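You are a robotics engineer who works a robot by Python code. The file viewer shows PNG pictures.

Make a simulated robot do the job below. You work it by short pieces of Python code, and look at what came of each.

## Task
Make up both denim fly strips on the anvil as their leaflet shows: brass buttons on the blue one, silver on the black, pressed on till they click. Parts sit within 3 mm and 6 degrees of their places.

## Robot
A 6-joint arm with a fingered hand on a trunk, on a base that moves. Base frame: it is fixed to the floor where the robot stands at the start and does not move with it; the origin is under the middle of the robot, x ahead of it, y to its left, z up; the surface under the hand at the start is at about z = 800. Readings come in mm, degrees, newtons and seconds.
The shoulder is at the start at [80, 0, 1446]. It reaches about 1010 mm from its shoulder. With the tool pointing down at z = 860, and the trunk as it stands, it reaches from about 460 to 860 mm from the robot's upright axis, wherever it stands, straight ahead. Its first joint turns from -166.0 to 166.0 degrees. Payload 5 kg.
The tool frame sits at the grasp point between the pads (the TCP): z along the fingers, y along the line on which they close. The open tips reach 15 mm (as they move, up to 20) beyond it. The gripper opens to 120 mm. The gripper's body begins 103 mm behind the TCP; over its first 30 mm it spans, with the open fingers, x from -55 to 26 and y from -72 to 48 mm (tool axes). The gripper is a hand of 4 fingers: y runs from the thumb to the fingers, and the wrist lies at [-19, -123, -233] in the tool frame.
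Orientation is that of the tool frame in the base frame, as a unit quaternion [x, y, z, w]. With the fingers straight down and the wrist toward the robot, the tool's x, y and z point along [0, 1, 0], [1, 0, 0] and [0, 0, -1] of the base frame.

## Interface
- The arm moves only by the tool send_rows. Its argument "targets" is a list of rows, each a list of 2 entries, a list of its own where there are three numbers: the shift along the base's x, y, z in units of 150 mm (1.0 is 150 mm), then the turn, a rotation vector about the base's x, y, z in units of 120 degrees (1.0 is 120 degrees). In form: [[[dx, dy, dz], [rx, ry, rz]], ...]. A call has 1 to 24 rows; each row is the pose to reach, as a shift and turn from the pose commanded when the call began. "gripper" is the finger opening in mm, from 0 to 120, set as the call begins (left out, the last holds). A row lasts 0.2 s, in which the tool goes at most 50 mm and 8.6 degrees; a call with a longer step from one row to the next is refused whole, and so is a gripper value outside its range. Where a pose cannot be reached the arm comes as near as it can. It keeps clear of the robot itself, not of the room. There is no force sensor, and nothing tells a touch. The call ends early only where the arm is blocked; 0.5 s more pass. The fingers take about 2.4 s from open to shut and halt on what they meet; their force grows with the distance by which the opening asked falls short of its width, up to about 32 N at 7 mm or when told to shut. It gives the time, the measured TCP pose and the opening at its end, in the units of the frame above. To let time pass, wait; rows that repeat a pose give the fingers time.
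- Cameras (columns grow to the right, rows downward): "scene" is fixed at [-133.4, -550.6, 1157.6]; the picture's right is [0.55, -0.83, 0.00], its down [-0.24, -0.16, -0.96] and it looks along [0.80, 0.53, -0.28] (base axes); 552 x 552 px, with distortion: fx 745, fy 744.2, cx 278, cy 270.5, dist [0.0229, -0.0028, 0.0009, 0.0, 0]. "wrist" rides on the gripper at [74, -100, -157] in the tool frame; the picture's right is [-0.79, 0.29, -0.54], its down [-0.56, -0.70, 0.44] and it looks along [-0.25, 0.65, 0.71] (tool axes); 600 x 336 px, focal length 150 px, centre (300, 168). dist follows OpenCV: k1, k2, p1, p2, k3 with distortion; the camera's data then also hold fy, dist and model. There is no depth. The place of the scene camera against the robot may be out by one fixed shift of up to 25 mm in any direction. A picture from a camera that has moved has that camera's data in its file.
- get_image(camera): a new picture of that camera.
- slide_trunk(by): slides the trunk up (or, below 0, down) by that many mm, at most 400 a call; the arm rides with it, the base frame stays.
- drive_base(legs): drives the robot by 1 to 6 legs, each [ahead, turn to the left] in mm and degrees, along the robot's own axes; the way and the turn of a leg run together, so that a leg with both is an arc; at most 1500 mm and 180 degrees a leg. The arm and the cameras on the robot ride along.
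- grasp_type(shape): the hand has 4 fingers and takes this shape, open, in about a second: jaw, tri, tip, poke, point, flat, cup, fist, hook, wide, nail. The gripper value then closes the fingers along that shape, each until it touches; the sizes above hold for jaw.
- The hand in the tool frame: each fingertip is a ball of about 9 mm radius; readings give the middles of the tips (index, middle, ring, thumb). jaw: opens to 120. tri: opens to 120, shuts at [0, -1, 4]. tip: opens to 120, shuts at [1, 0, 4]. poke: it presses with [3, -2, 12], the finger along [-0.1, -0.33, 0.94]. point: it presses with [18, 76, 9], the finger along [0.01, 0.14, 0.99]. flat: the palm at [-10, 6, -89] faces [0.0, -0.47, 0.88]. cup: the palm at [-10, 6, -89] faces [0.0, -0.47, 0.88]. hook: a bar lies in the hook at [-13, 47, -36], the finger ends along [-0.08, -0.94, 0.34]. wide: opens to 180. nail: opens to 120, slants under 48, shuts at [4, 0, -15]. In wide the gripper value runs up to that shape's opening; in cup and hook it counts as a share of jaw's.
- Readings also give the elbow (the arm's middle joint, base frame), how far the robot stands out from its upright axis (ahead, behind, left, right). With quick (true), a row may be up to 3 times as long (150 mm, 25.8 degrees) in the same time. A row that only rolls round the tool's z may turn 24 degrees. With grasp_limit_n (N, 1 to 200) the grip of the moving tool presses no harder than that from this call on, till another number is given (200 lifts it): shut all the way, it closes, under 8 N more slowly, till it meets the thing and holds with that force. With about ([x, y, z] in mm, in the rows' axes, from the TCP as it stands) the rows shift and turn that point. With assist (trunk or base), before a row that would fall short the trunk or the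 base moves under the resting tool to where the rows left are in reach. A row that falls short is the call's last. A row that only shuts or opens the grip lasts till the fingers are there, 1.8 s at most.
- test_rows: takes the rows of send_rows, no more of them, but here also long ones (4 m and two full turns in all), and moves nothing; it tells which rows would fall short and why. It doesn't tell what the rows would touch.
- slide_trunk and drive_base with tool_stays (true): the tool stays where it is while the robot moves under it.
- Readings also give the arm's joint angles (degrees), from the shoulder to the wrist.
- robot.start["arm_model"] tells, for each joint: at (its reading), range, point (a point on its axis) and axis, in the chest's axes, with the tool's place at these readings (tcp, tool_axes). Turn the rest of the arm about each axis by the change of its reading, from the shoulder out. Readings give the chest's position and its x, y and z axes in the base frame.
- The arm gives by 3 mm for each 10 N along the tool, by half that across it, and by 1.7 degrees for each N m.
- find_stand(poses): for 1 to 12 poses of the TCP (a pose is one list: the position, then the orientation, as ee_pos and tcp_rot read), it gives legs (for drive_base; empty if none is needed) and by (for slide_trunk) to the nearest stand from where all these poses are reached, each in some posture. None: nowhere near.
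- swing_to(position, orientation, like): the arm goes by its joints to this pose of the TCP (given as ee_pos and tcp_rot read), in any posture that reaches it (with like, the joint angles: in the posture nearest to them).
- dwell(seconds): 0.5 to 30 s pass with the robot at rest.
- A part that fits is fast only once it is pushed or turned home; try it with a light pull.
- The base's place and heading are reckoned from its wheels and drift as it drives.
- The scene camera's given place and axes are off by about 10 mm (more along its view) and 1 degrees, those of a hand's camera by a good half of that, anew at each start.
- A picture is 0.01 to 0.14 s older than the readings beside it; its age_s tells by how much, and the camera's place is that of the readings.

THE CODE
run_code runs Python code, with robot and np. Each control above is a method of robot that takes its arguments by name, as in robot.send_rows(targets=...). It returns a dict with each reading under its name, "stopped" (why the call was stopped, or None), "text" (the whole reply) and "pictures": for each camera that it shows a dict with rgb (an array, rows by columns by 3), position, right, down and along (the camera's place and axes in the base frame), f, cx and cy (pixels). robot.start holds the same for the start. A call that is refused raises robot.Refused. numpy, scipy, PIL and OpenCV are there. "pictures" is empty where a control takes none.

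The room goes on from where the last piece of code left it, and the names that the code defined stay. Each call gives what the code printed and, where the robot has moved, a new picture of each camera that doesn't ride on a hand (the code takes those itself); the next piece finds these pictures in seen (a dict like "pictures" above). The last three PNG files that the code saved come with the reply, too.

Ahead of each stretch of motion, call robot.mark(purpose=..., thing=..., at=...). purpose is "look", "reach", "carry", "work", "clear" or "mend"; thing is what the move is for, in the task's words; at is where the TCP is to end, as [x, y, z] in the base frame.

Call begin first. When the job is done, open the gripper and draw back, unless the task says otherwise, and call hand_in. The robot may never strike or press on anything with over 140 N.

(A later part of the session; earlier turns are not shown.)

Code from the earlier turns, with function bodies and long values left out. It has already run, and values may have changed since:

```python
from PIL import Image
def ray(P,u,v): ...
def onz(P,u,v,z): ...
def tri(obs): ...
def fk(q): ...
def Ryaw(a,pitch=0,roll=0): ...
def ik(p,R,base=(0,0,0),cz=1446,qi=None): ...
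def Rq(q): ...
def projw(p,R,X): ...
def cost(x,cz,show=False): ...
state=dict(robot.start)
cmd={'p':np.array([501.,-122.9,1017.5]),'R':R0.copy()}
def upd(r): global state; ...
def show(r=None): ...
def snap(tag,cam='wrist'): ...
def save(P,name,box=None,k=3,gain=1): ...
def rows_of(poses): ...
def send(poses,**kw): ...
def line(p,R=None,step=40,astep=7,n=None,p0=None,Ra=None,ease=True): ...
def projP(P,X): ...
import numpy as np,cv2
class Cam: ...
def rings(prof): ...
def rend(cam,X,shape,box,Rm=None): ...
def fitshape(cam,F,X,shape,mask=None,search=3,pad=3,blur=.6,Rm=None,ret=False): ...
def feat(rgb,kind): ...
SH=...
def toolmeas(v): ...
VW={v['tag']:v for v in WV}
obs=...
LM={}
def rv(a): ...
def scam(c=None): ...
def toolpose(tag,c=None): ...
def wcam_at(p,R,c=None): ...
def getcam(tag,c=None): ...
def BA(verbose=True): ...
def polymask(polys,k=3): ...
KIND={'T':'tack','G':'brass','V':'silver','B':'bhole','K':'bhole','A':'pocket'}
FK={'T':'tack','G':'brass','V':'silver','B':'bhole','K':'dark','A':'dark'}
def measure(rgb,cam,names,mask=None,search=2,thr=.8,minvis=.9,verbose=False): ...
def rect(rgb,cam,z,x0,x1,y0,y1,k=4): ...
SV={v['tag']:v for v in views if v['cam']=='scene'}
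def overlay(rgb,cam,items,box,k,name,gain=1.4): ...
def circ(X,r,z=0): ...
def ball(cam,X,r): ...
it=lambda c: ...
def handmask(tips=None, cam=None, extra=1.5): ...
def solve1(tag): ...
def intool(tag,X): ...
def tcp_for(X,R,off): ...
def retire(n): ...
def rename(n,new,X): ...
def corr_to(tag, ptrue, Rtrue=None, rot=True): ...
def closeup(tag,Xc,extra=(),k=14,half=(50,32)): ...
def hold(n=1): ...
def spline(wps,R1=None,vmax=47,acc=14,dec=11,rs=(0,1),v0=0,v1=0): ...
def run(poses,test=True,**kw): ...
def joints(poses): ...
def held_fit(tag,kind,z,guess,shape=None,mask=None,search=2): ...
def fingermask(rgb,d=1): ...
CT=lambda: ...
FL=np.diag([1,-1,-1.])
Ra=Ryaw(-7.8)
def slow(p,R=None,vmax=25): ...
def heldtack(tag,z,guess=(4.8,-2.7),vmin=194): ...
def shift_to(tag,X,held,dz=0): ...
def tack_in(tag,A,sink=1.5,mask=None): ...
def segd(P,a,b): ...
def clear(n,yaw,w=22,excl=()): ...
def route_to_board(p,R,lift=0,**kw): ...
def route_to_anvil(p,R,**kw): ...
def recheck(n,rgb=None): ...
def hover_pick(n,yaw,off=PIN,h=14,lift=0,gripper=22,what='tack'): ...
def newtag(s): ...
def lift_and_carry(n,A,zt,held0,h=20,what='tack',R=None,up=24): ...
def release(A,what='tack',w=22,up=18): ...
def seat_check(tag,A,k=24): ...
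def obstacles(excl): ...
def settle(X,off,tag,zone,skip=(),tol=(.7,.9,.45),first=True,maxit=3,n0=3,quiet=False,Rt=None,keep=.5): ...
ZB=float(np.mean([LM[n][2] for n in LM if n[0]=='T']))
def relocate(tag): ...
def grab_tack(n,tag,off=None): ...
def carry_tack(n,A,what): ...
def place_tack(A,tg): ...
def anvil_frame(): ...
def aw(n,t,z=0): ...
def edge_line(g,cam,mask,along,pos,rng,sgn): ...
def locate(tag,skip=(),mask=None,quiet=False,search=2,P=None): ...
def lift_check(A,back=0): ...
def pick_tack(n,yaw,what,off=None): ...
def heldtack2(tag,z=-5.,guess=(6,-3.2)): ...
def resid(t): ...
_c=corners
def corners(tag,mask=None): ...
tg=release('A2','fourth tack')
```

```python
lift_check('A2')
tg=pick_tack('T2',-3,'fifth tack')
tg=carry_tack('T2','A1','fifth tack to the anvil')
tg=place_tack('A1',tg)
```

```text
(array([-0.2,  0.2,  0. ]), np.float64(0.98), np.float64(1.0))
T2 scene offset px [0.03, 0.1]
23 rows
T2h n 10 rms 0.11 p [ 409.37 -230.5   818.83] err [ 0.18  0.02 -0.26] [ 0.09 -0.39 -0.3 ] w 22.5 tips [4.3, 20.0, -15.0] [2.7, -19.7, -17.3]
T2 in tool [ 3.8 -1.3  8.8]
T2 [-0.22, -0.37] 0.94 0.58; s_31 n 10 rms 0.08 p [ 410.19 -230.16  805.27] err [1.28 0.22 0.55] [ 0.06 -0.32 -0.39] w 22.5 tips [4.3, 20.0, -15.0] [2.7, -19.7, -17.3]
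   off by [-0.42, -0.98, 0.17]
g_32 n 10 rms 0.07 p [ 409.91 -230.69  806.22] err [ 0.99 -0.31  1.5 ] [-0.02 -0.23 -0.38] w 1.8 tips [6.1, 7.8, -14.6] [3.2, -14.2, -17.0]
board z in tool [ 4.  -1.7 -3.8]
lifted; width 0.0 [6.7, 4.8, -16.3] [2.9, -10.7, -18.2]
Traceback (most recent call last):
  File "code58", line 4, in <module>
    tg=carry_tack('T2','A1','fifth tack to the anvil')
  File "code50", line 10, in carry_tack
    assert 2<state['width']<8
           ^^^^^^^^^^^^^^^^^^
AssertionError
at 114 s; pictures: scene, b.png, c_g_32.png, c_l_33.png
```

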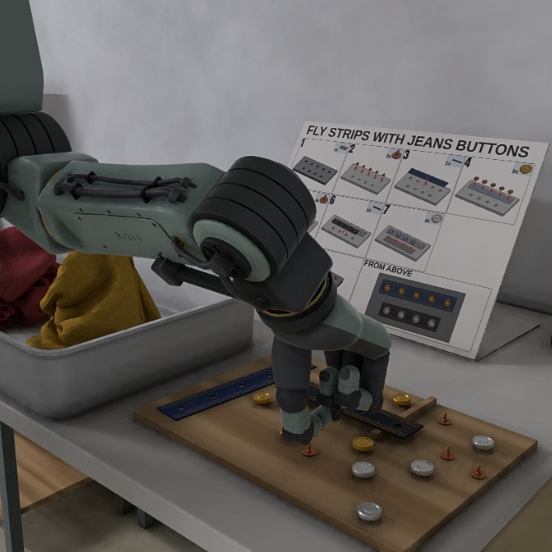

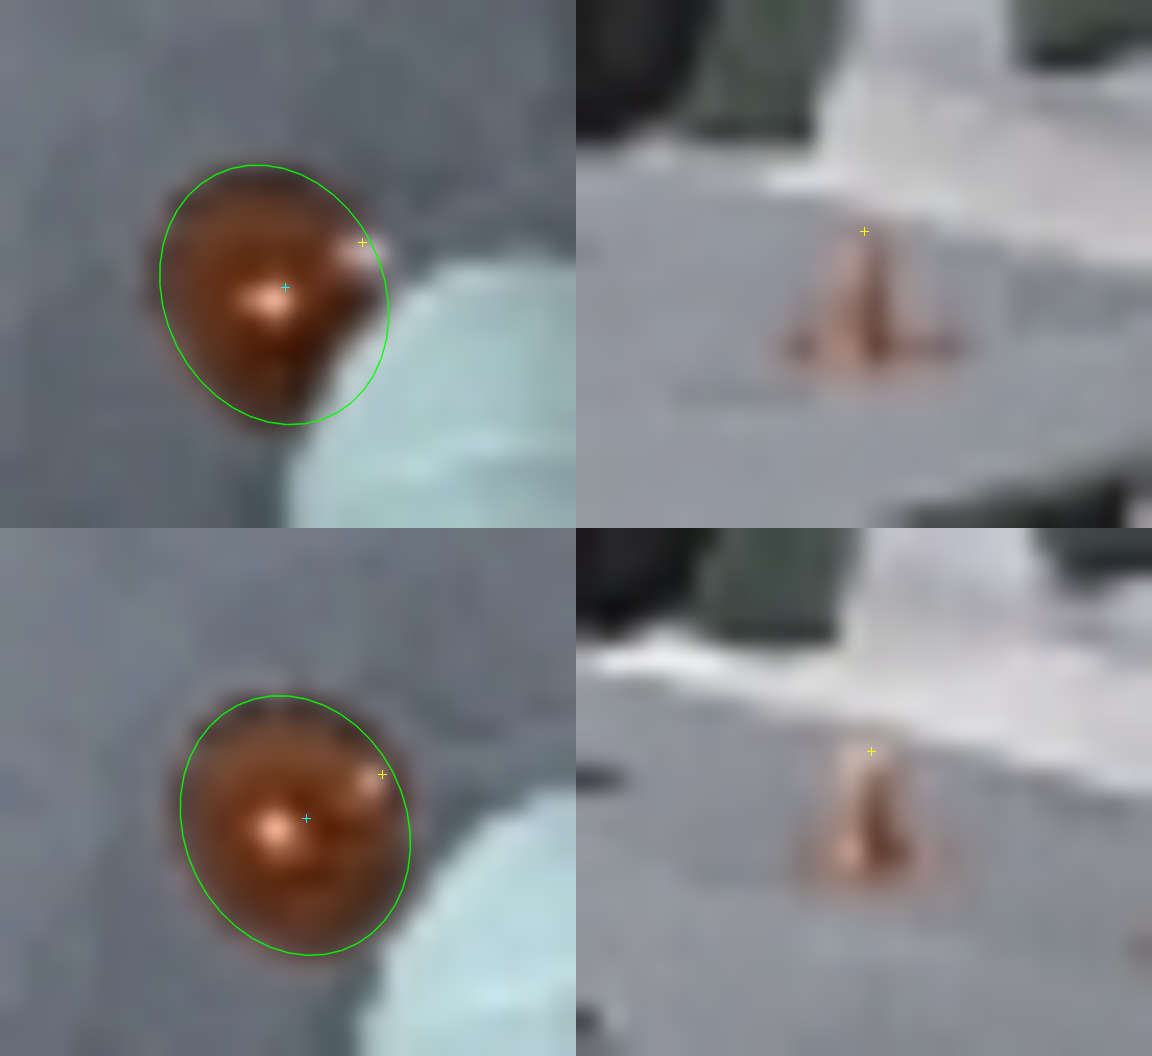

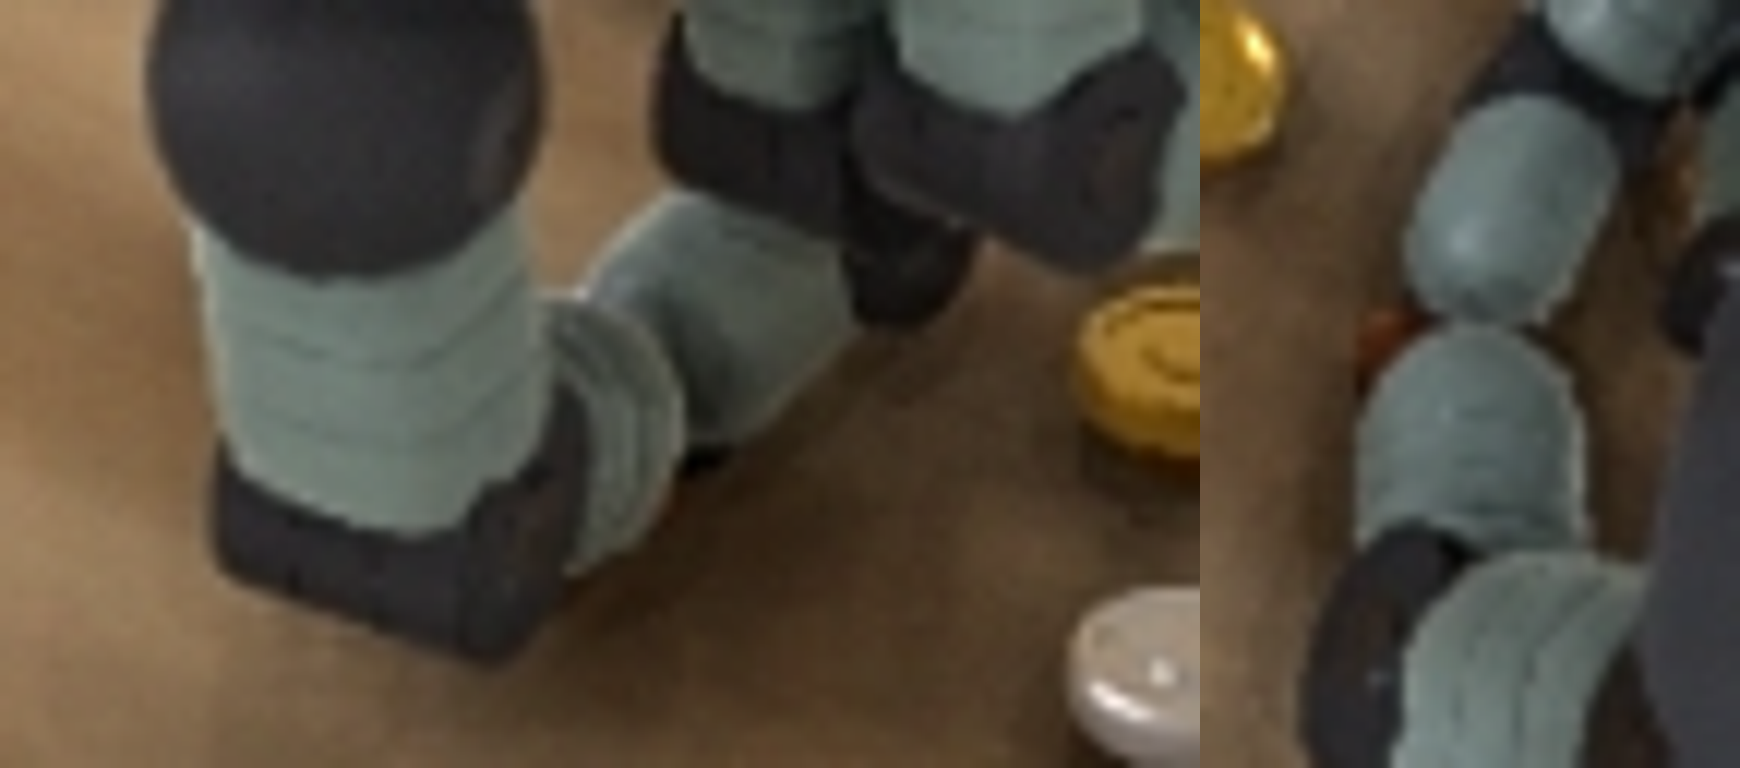

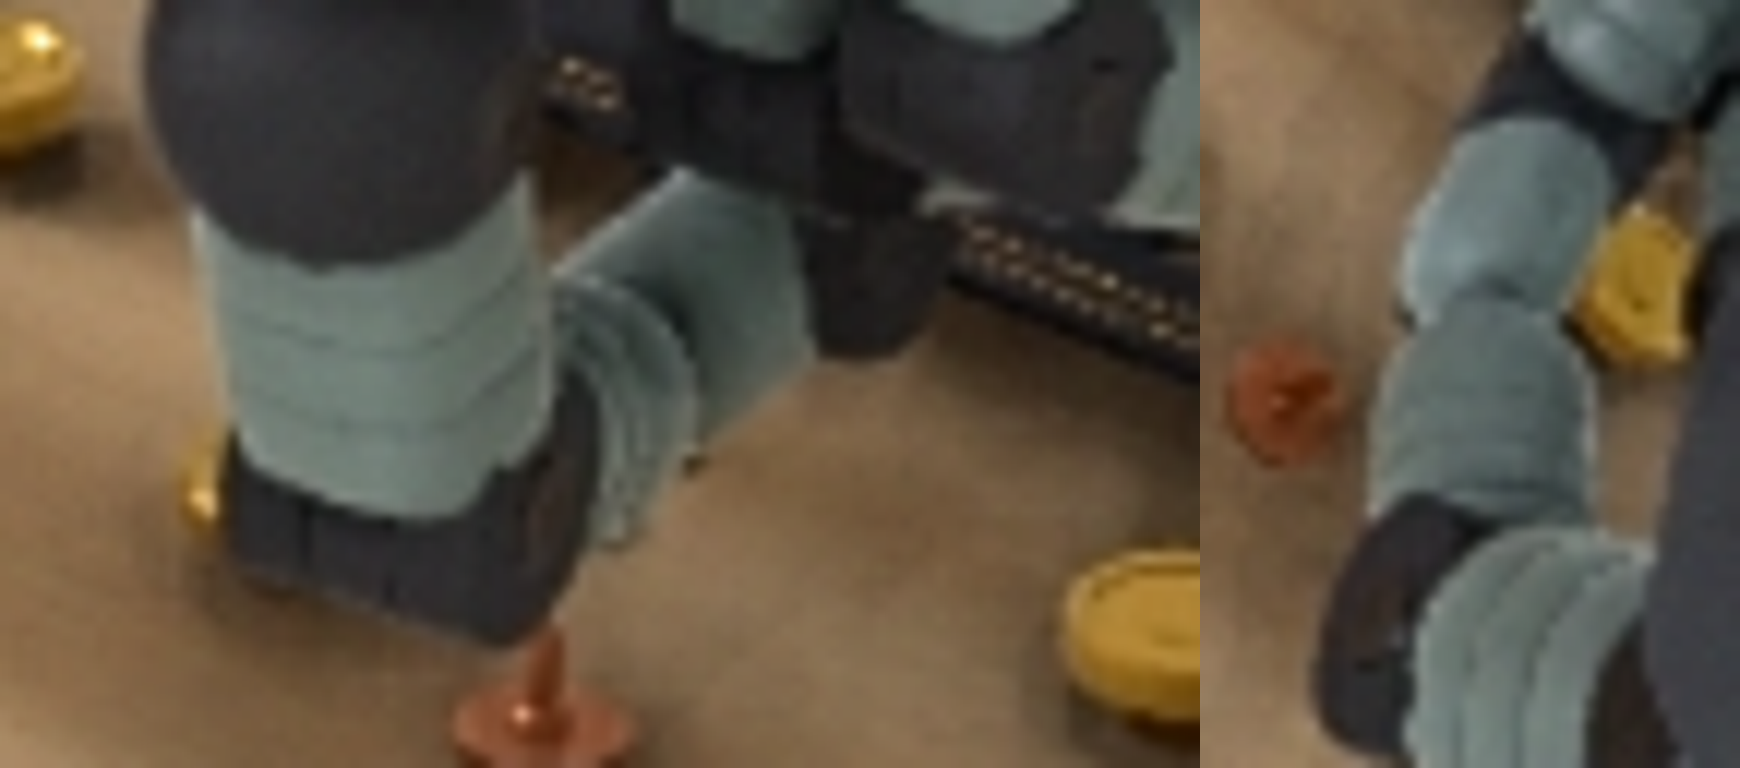

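```python
def refind(n,new,tag,guess=None,search=6,z=None,minn=.8):
    X=(LM[n] if guess is None else np.array(guess,float)).copy();X[2]=ZB if z is None else z;c=getcam(tag);k=new[0]
    r=fitshape(c,feat(VW[tag]['rgb'],FK[k]),X,SH[KIND[k]],handmask(VW[tag]['st']['fingertips']),search=search);assert r[1]>minn,r
    Y=c.onz(r[0],X[2]);print(new,Y,'moved',Y-X,r[1:]);rename(n,new,Y)
refind('T2','T10','l_33')
PIN=np.array([3.9,-1.,-5.35])
robot.mark(purpose='mend',thing='fifth tack, missed by the first pinch',at=tcp_for(LM['T10'],cmd['R'],PIN).tolist())
d=shift_to('l_33',LM['T10'],PIN,12)
send(line(cmd['p']+d,n=5),gripper=22);locate('T10h');print(state['width'])
tg=grab_tack('T10','T10h')
```

```text
T10 [ 407.1 -221.2  810. ] moved [-1.3  5.4  0. ] (np.float64(0.9653779632619628), np.float64(0.7156559992158923))
T10h n 10 rms 0.10 p [ 408.46 -226.35  817.4 ] err [ 0.97 -1.08 -0.08] [ 0.04 -0.3  -0.36] w 21.8 tips [4.2, 19.8, -14.7] [2.9, -20.5, -15.5]
21.8
s_34 n 10 rms 0.08 p [ 406.98 -224.65  804.57] err [-0.25 -0.21  0.35] [ 0.04 -0.34 -0.4 ] w 21.8 tips [4.2, 19.8, -14.7] [2.9, -20.5, -15.5]
   off by [-0.43, 0.97, -0.1]
g_35 n 10 rms 0.09 p [ 406.87 -224.57  804.54] err [-0.36 -0.13  0.32] [ 0.03 -0.29 -0.4 ] w 5.8 tips [5.6, 10.3, -15.3] [2.0, -16.1, -17.2]
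board z in tool [ 3.4  0.1 -5.5]
at 118 s; pictures: scene, c_g_35.png
```

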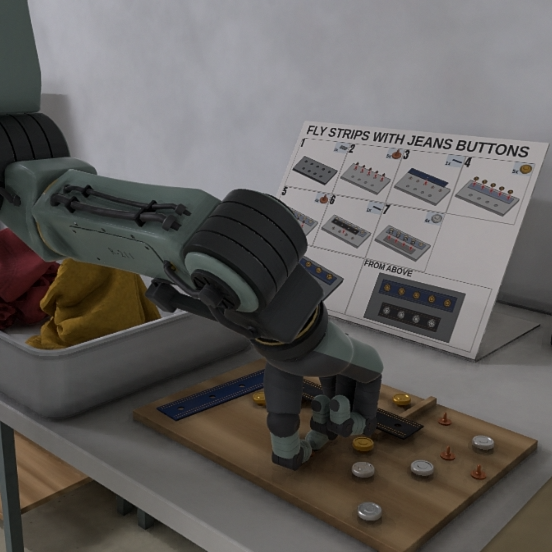

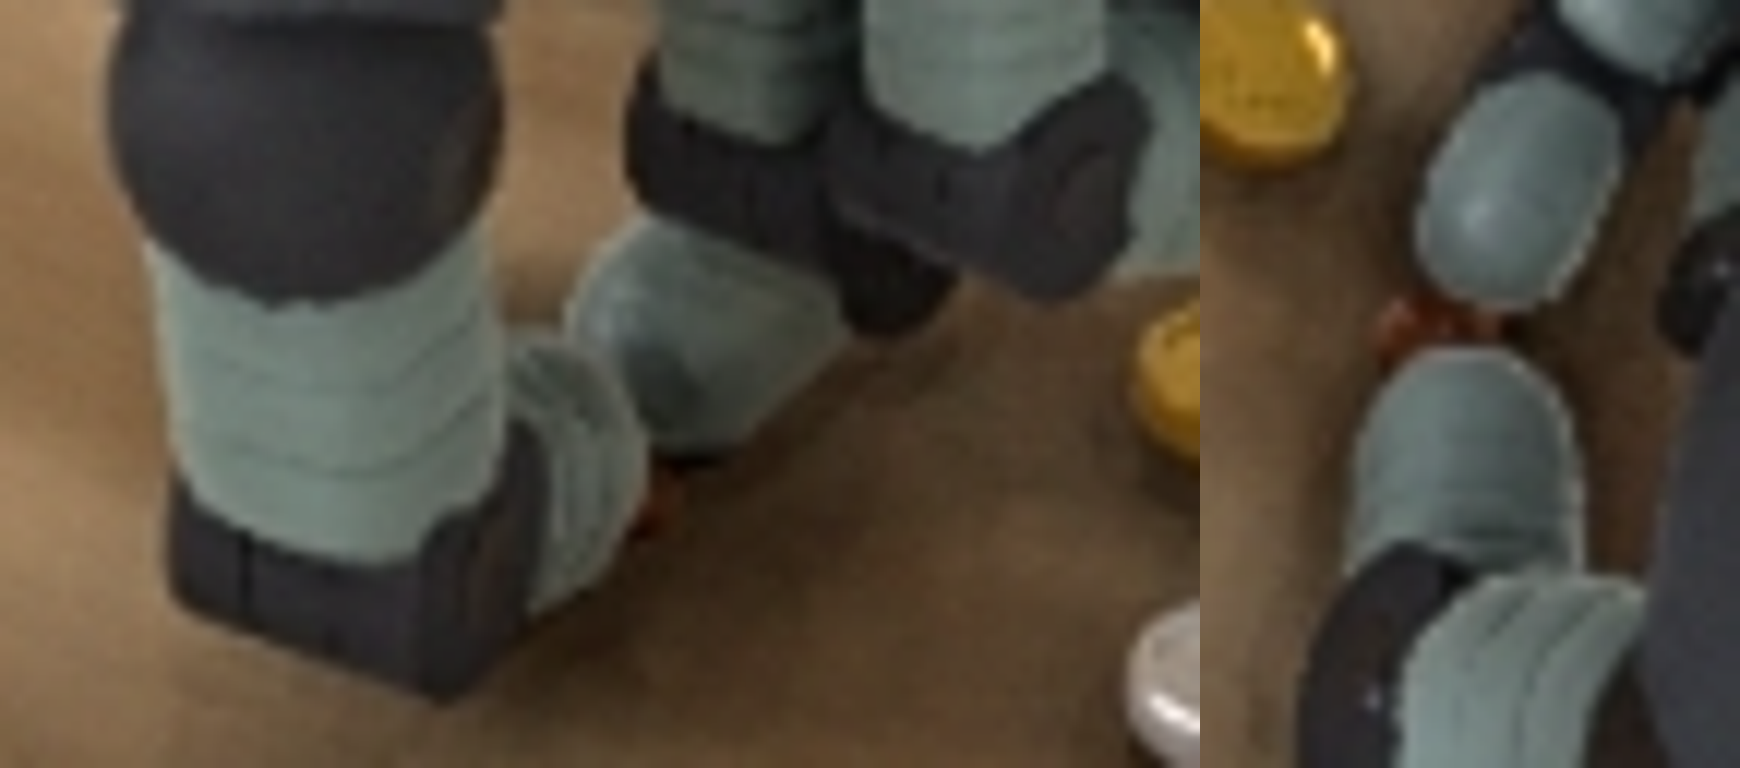

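```python
tg=carry_tack('T10','A1','fifth tack to the anvil')
tg=place_tack('A1',tg);print(resid(tg))
```

```text
lifted; width 6.2 [4.8, 11.6, -13.5] [2.0, -16.1, -17.2]
h_37 n 6 rms 0.05 p [972.86 423.81 831.36] err [-0.03  0.63  1.07] [-0.17 -0.28 -0.12] w 4.7 tips [4.8, 9.6, -14.4] [3.2, -16.0, -16.4]
[ 4.8 -2.8 16.5] (array([ 4.4, -1.7, -5. ]), np.float64(0.8809844719281279))
s_38 n 5 rms 0.12 p [971.76 424.   810.59] err [0.16 0.3  0.02] [-0.19 -0.38 -0.26] w 4.6 tips [4.8, 9.6, -14.4] [2.4, -15.9, -16.1]
   off by [0.41, 0.33, -0.72]
held [ 4.3 -1.8 -5. ] [ 3.2 -0.8 -5. ] off by [0.97, -0.16, -0.72]
s_39 n 5 rms 0.45 p [971.98 423.21 810.65] err [ 0.4  -1.32 -0.52] [-0.16 -0.37 -0.26] w 4.6 tips [4.8, 9.6, -14.4] [2.4, -15.9, -16.1]
held [ 4.3 -1.8 -5. ] [ 3.3 -1.3 -5. ] off by [1.65, -0.25, -0.66]
s_40 n 5 rms 0.13 p [972.77 425.3  811.83] err [ 1.2  -0.65  0.1 ] [-0.15 -0.44 -0.22] w 4.6 tips [4.8, 9.6, -14.4] [2.4, -15.9, -16.1]
held [ 4.3 -1.8 -5. ] [ 3.2 -1.2 -5. ] off by [-0.48, -0.8, 0.52]
{'A9': [0.11, -0.05], 'A8': [-0.09, -0.0], 'A7': [-0.19, -0.04], 'C1': [0.13, 0.26], 'A5': [-0.01, 0.11]}
at 126 s; pictures: scene, c_l_36.png, c_h_37.png, c_s_40.png
```

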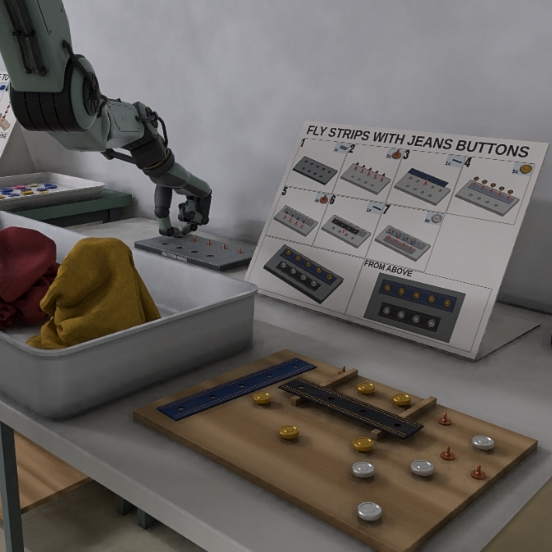

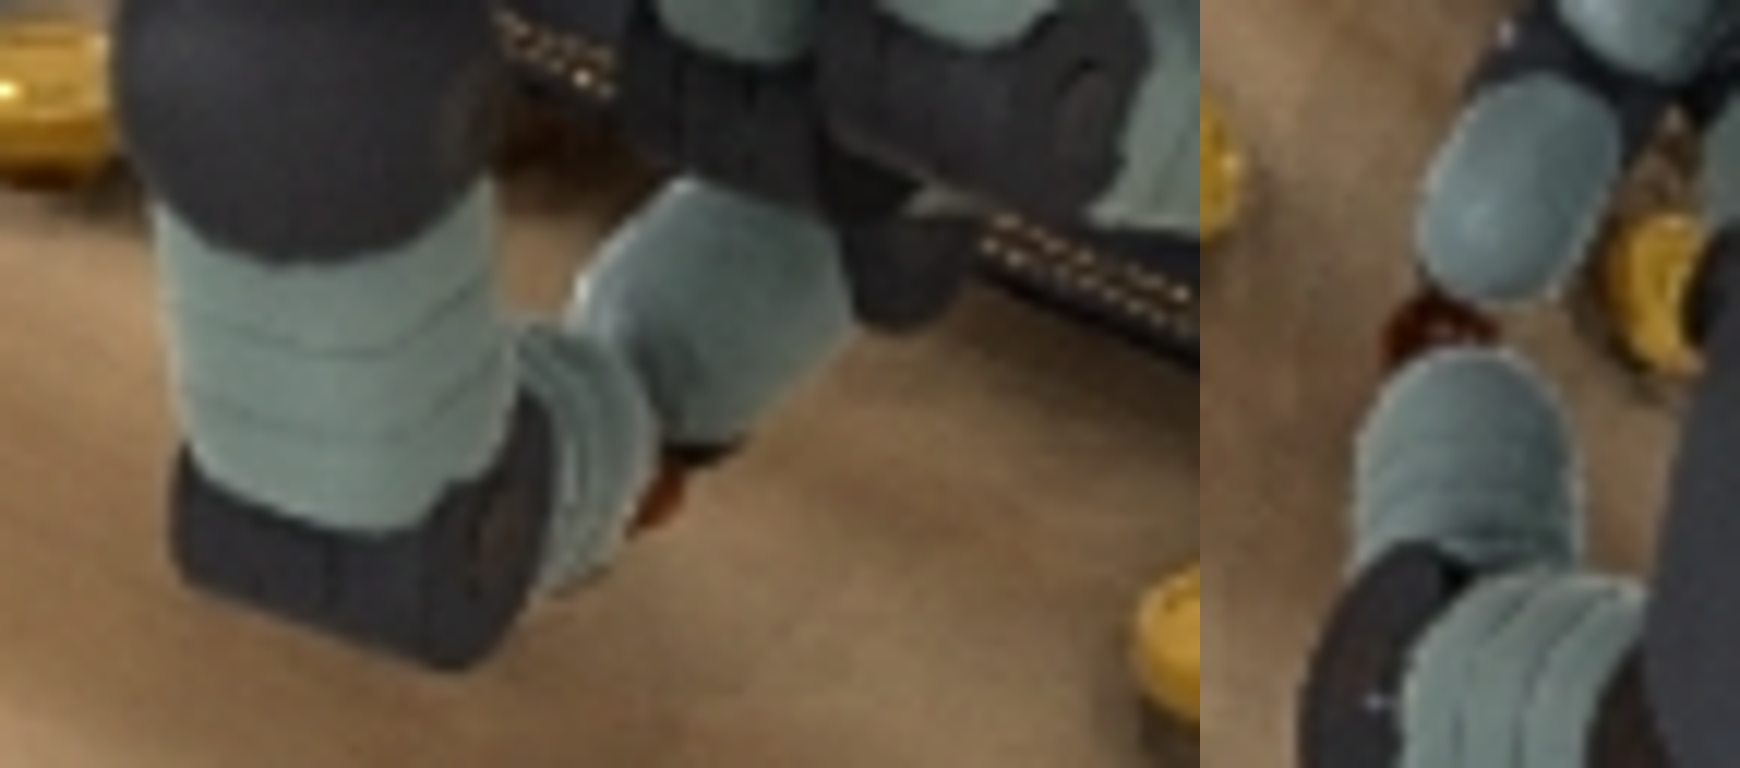

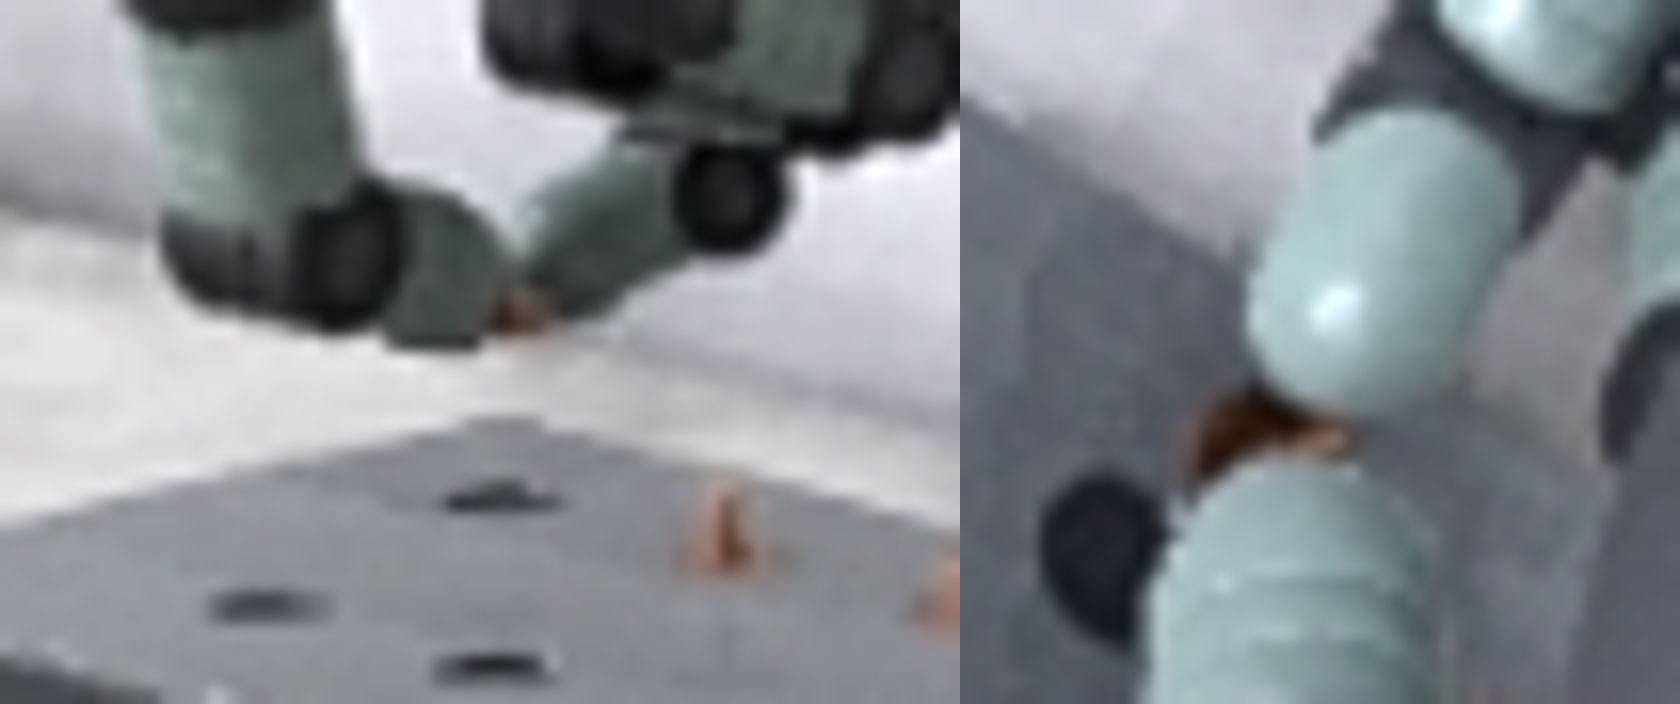

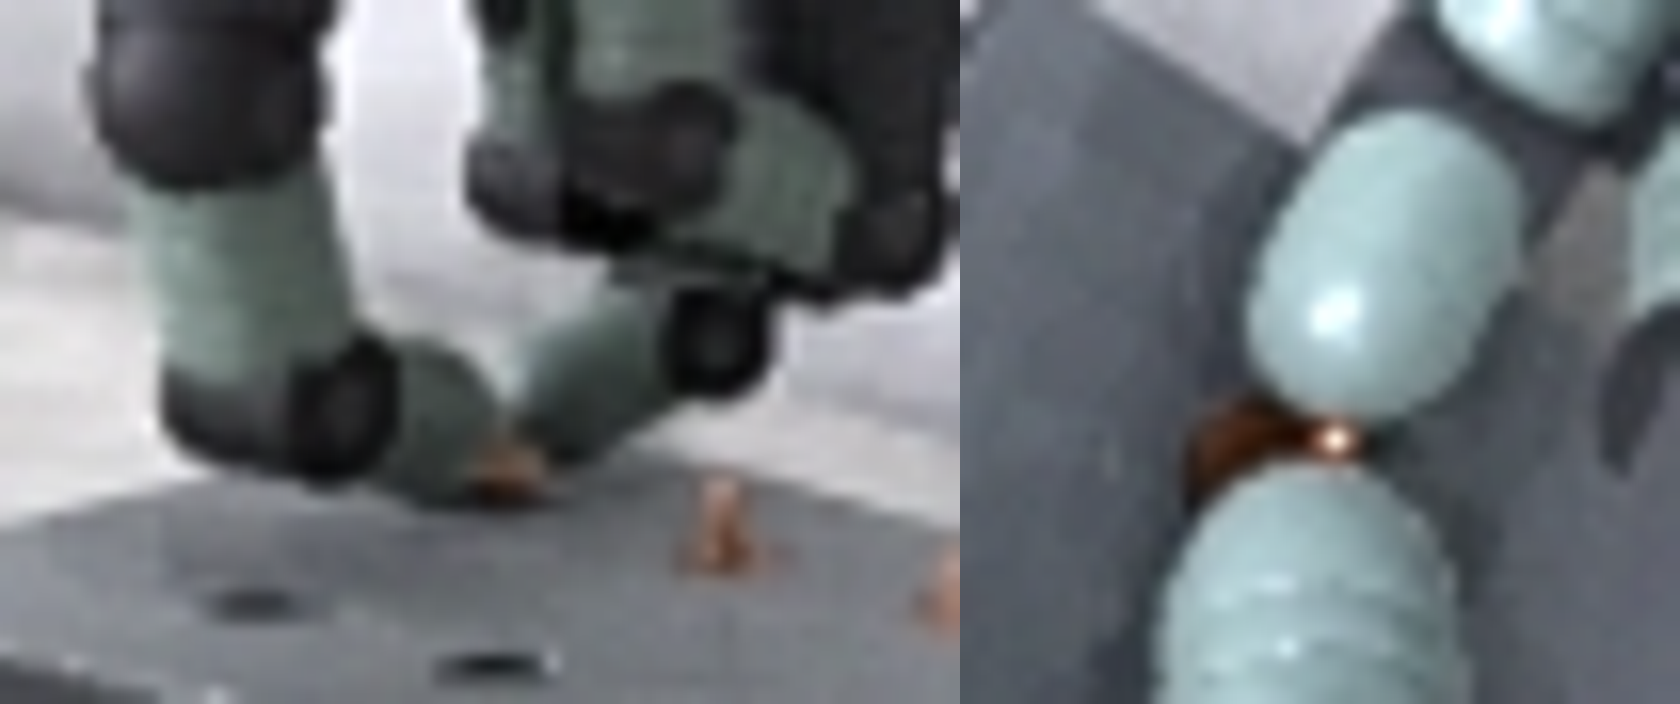

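```python
off=np.array([4.25,-2.2,-3.3]);d=shift_to(tg,LM['A1'],off);print(d)
send(line(cmd['p']+d*.85,n=1,ease=False));tg=newtag('s');locate(tg,skip=['A1']);print((intool(tg,LM['A1'])-off).round(2).tolist(),resid(tg));closeup(tg,LM['A1'],k=16,half=(30,22));
```

```text
[-0.3 -0.9 -0.3]
s_41 n 5 rms 0.54 p [972.74 424.32 811.37] err [ 1.45 -0.85 -0.08] [-0.11 -0.47 -0.26] w 4.6 tips [4.8, 9.6, -14.4] [2.4, -15.9, -16.1]
[0.03, -0.3, -0.14] {'A9': [0.05, -0.07], 'A8': [-0.06, 0.0], 'A7': [-0.32, -0.06], 'C1': [1.15, 1.2], 'A5': [0.03, 0.15]}
at 126 s; pictures: scene, c_s_41.png
```

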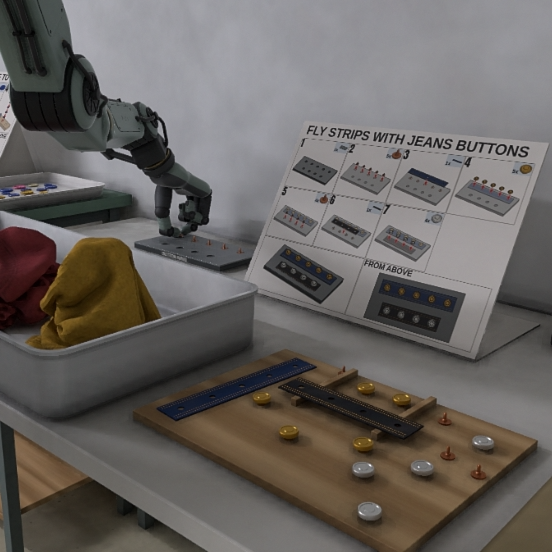

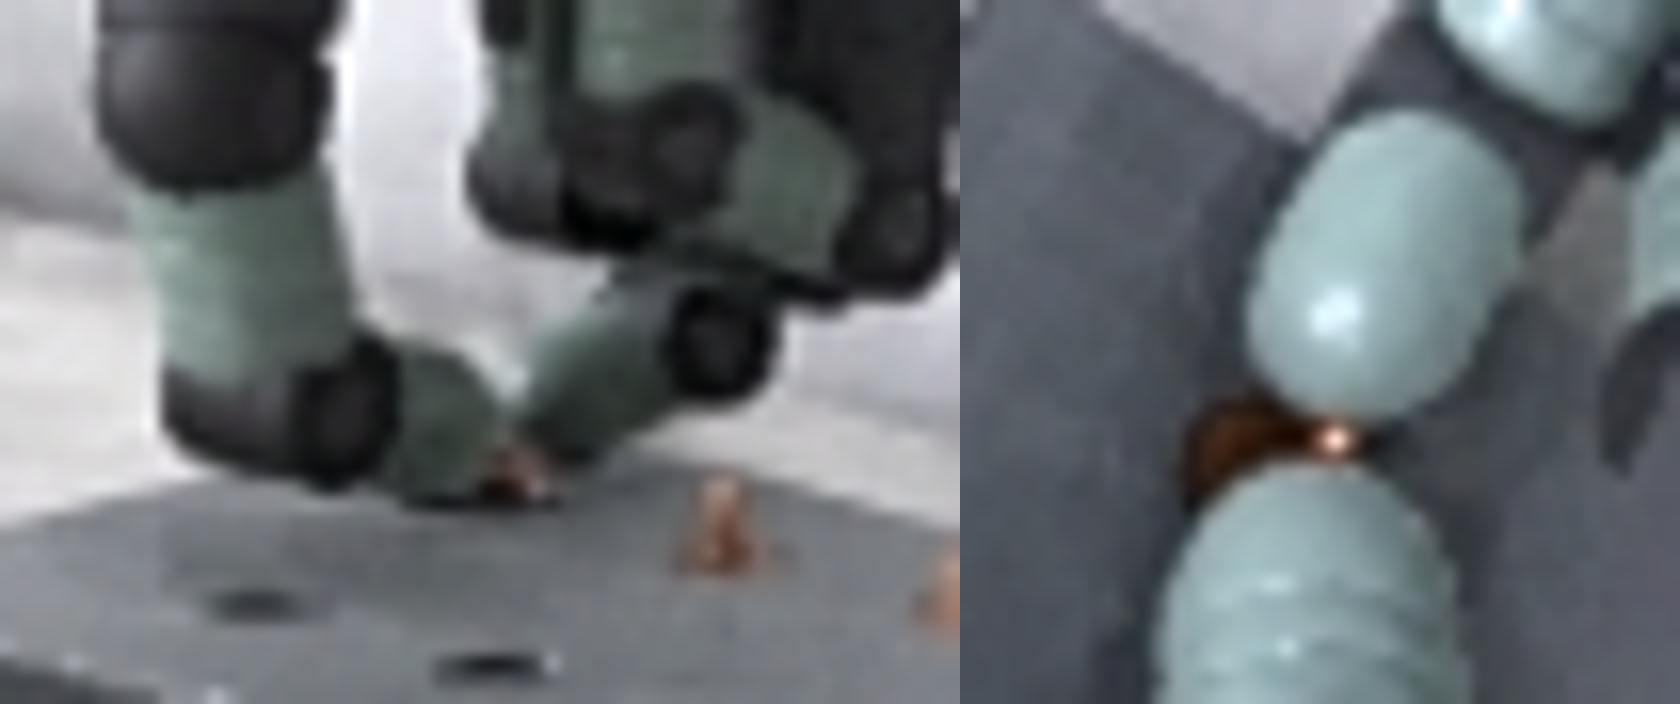

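```python
del obs[tg]['C1'];solve1(tg);print((intool(tg,LM['A1'])-off).round(2).tolist())
def corners(tag,mask=None):
    return {k:v for k,v in _c(tag,mask).items() if k=='C1' and abs(v[0]-31.8)<.7}
tg=release('A1','fifth tack');Image.fromarray(np.vstack([seat_check('a5o','A5'),seat_check(tg,'A1')])).save('b.png')
```

```text
[-1.11, -0.01, 0.72]
after opening (array([0. , 1.7, 0. ]), np.float64(0.94), np.float64(0.94))
at 128 s; pictures: scene, c_o_42.png, b.png
```

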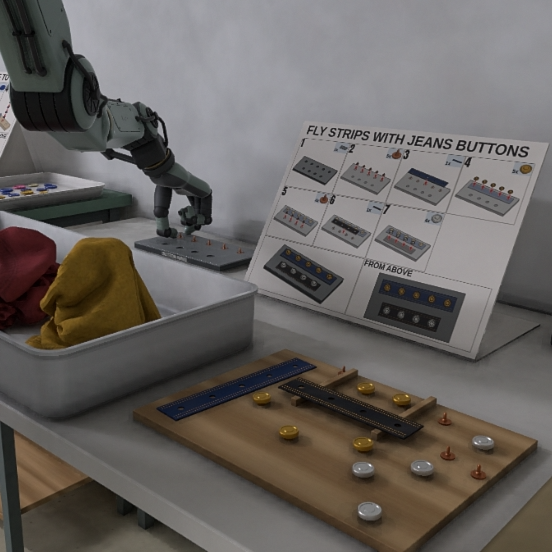

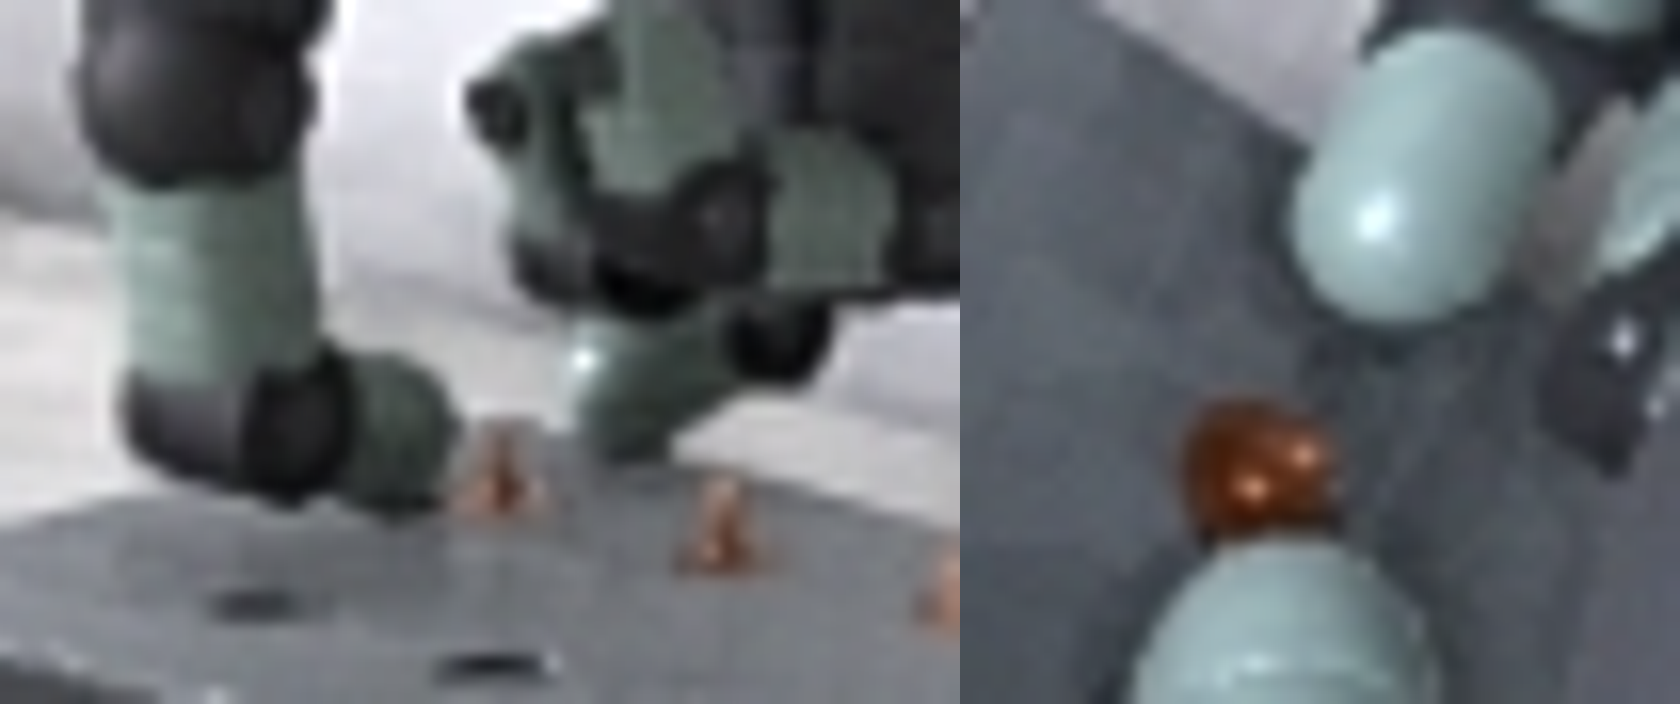

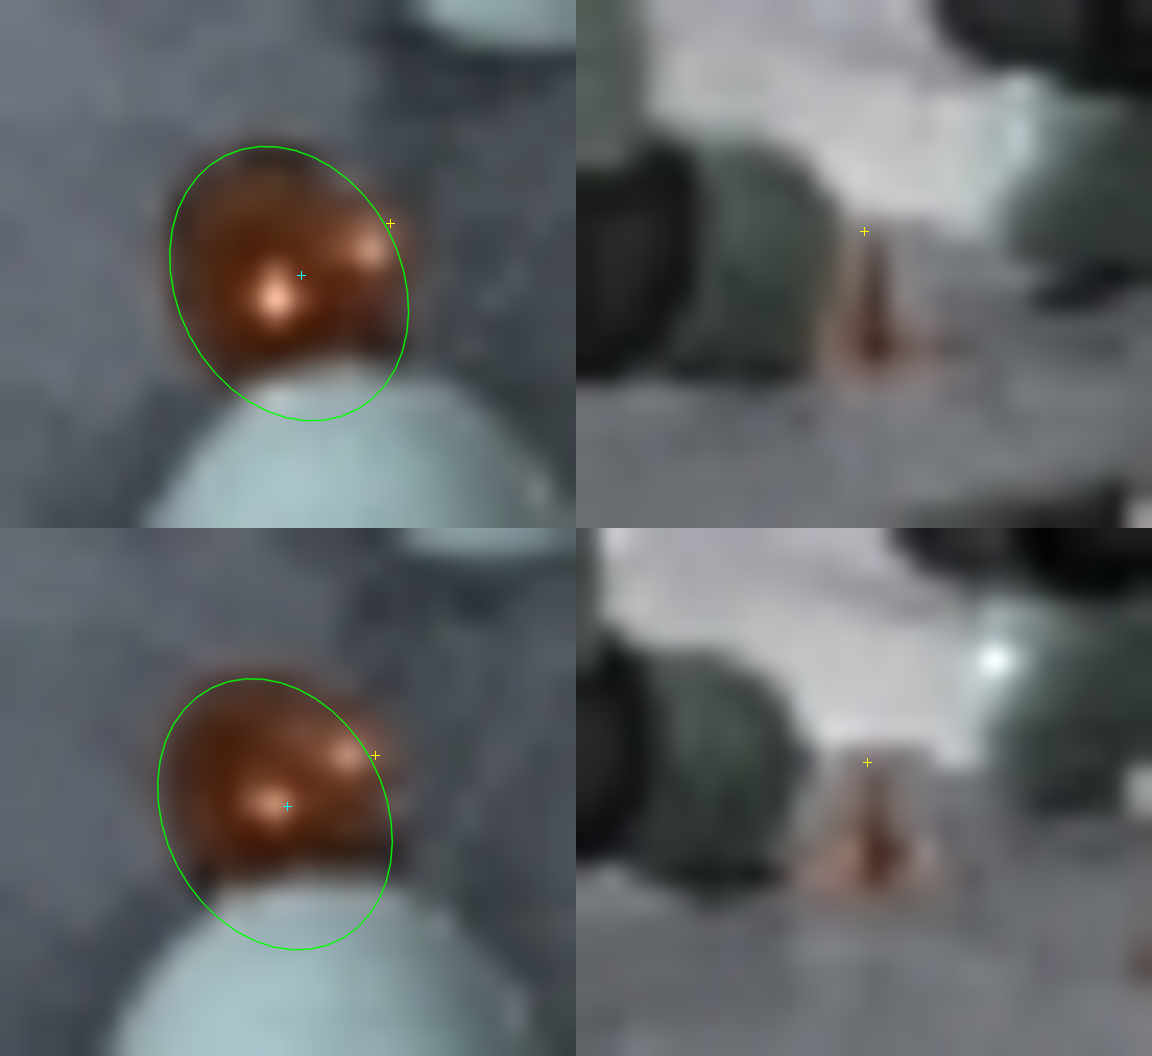

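```python
e=intool(tg,LM['A1']);print(e,resid(tg),state['fingertips'])
dz=-(e[2]+4.5);dy=(e[1]+6.5+.1)-14.0
robot.mark(purpose='mend',thing='fifth tack, resting on the rim of its pocket',at=(cmd['p']+Ra@[0,dy,0]+[0,0,dz]).tolist())
p0=cmd['p'].copy();send([(p0+Ra@[0,dy*a,0]+[0,0,dz*b],Ra) for a,b in[(.25,.7),(.6,1),(.85,1),(1,1)]])
tg=newtag('n');locate(tg);print(intool(tg,LM['A1']),tack_in(tg,'A1'));closeup(tg,LM['A1'],k=16,half=(30,22));
```

```text
[ 3.1 -2.2 -2.7] {'A9': [0.04, -0.11], 'A8': [-0.05, 0.01], 'A7': [-0.08, 0.03], 'A5': [-0.04, 0.33]} [[3.8, 20.3, -14.1], [-10.8, -3.6, -56.0], [-32.7, -8.3, -66.4], [2.1, -22.6, -15.7]]
n_43 n 4 rms 0.39 p [963.65 423.21 809.26] err [ 1.82 -3.27 -0.35] [-0.08 -0.38 -0.27] w 21.9 tips [3.8, 20.3, -14.1] [3.1, -20.6, -17.0]
[ 6.7  6.4 -5.5] (array([-1.6,  0.7,  0. ]), np.float64(0.97), np.float64(1.0))
at 129 s; pictures: scene, c_n_43.png
```

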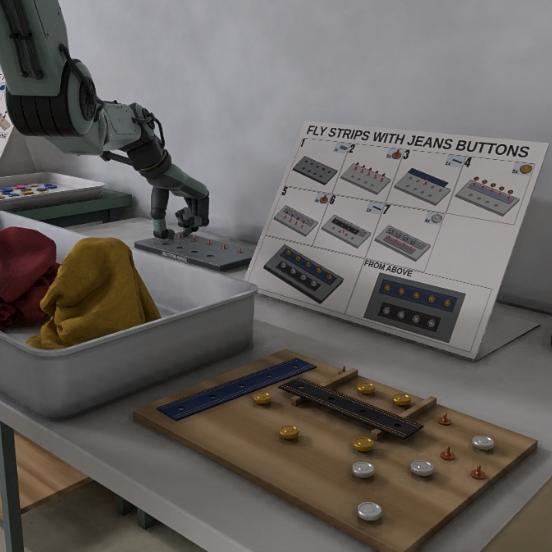

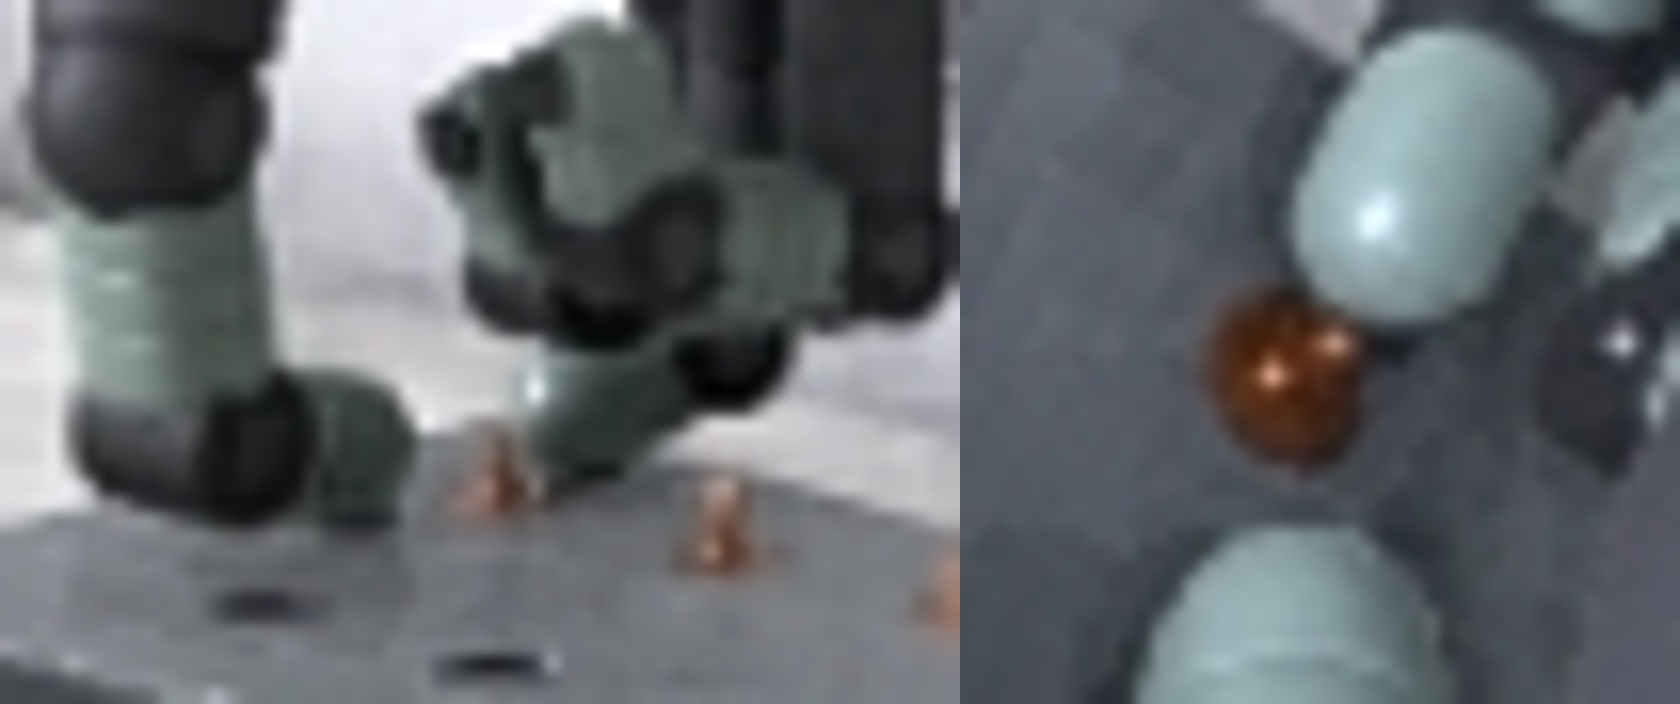

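```python
print(resid(tg))
robot.mark(purpose='clear',thing='fifth tack',at=(cmd['p']+[4,0,18]).tolist())
tg=lift_check('A1',back=-4);print(resid(tg),VW[tg]['err']);save(VW[tg],'w.png',(200,130,420,330),7,1.4);save(SV[tg],'a.png',(130,215,260,280),12,1.4)
```

```text
{'A9': [0.04, -0.09], 'A8': [-0.26, -0.06], 'C1': [0.76, 0.7], 'A5': [0.18, 0.18]}
(array([-0.1,  0.9,  0. ]), np.float64(0.98), np.float64(1.0))
{'A9': [-0.0, -0.04], 'A8': [0.03, -0.13], 'C1': [0.09, 0.13], 'A5': [0.02, 0.24]} [ 0.1 -0.  -0.4]
at 130 s; pictures: scene, b.png, w.png, a.png
```

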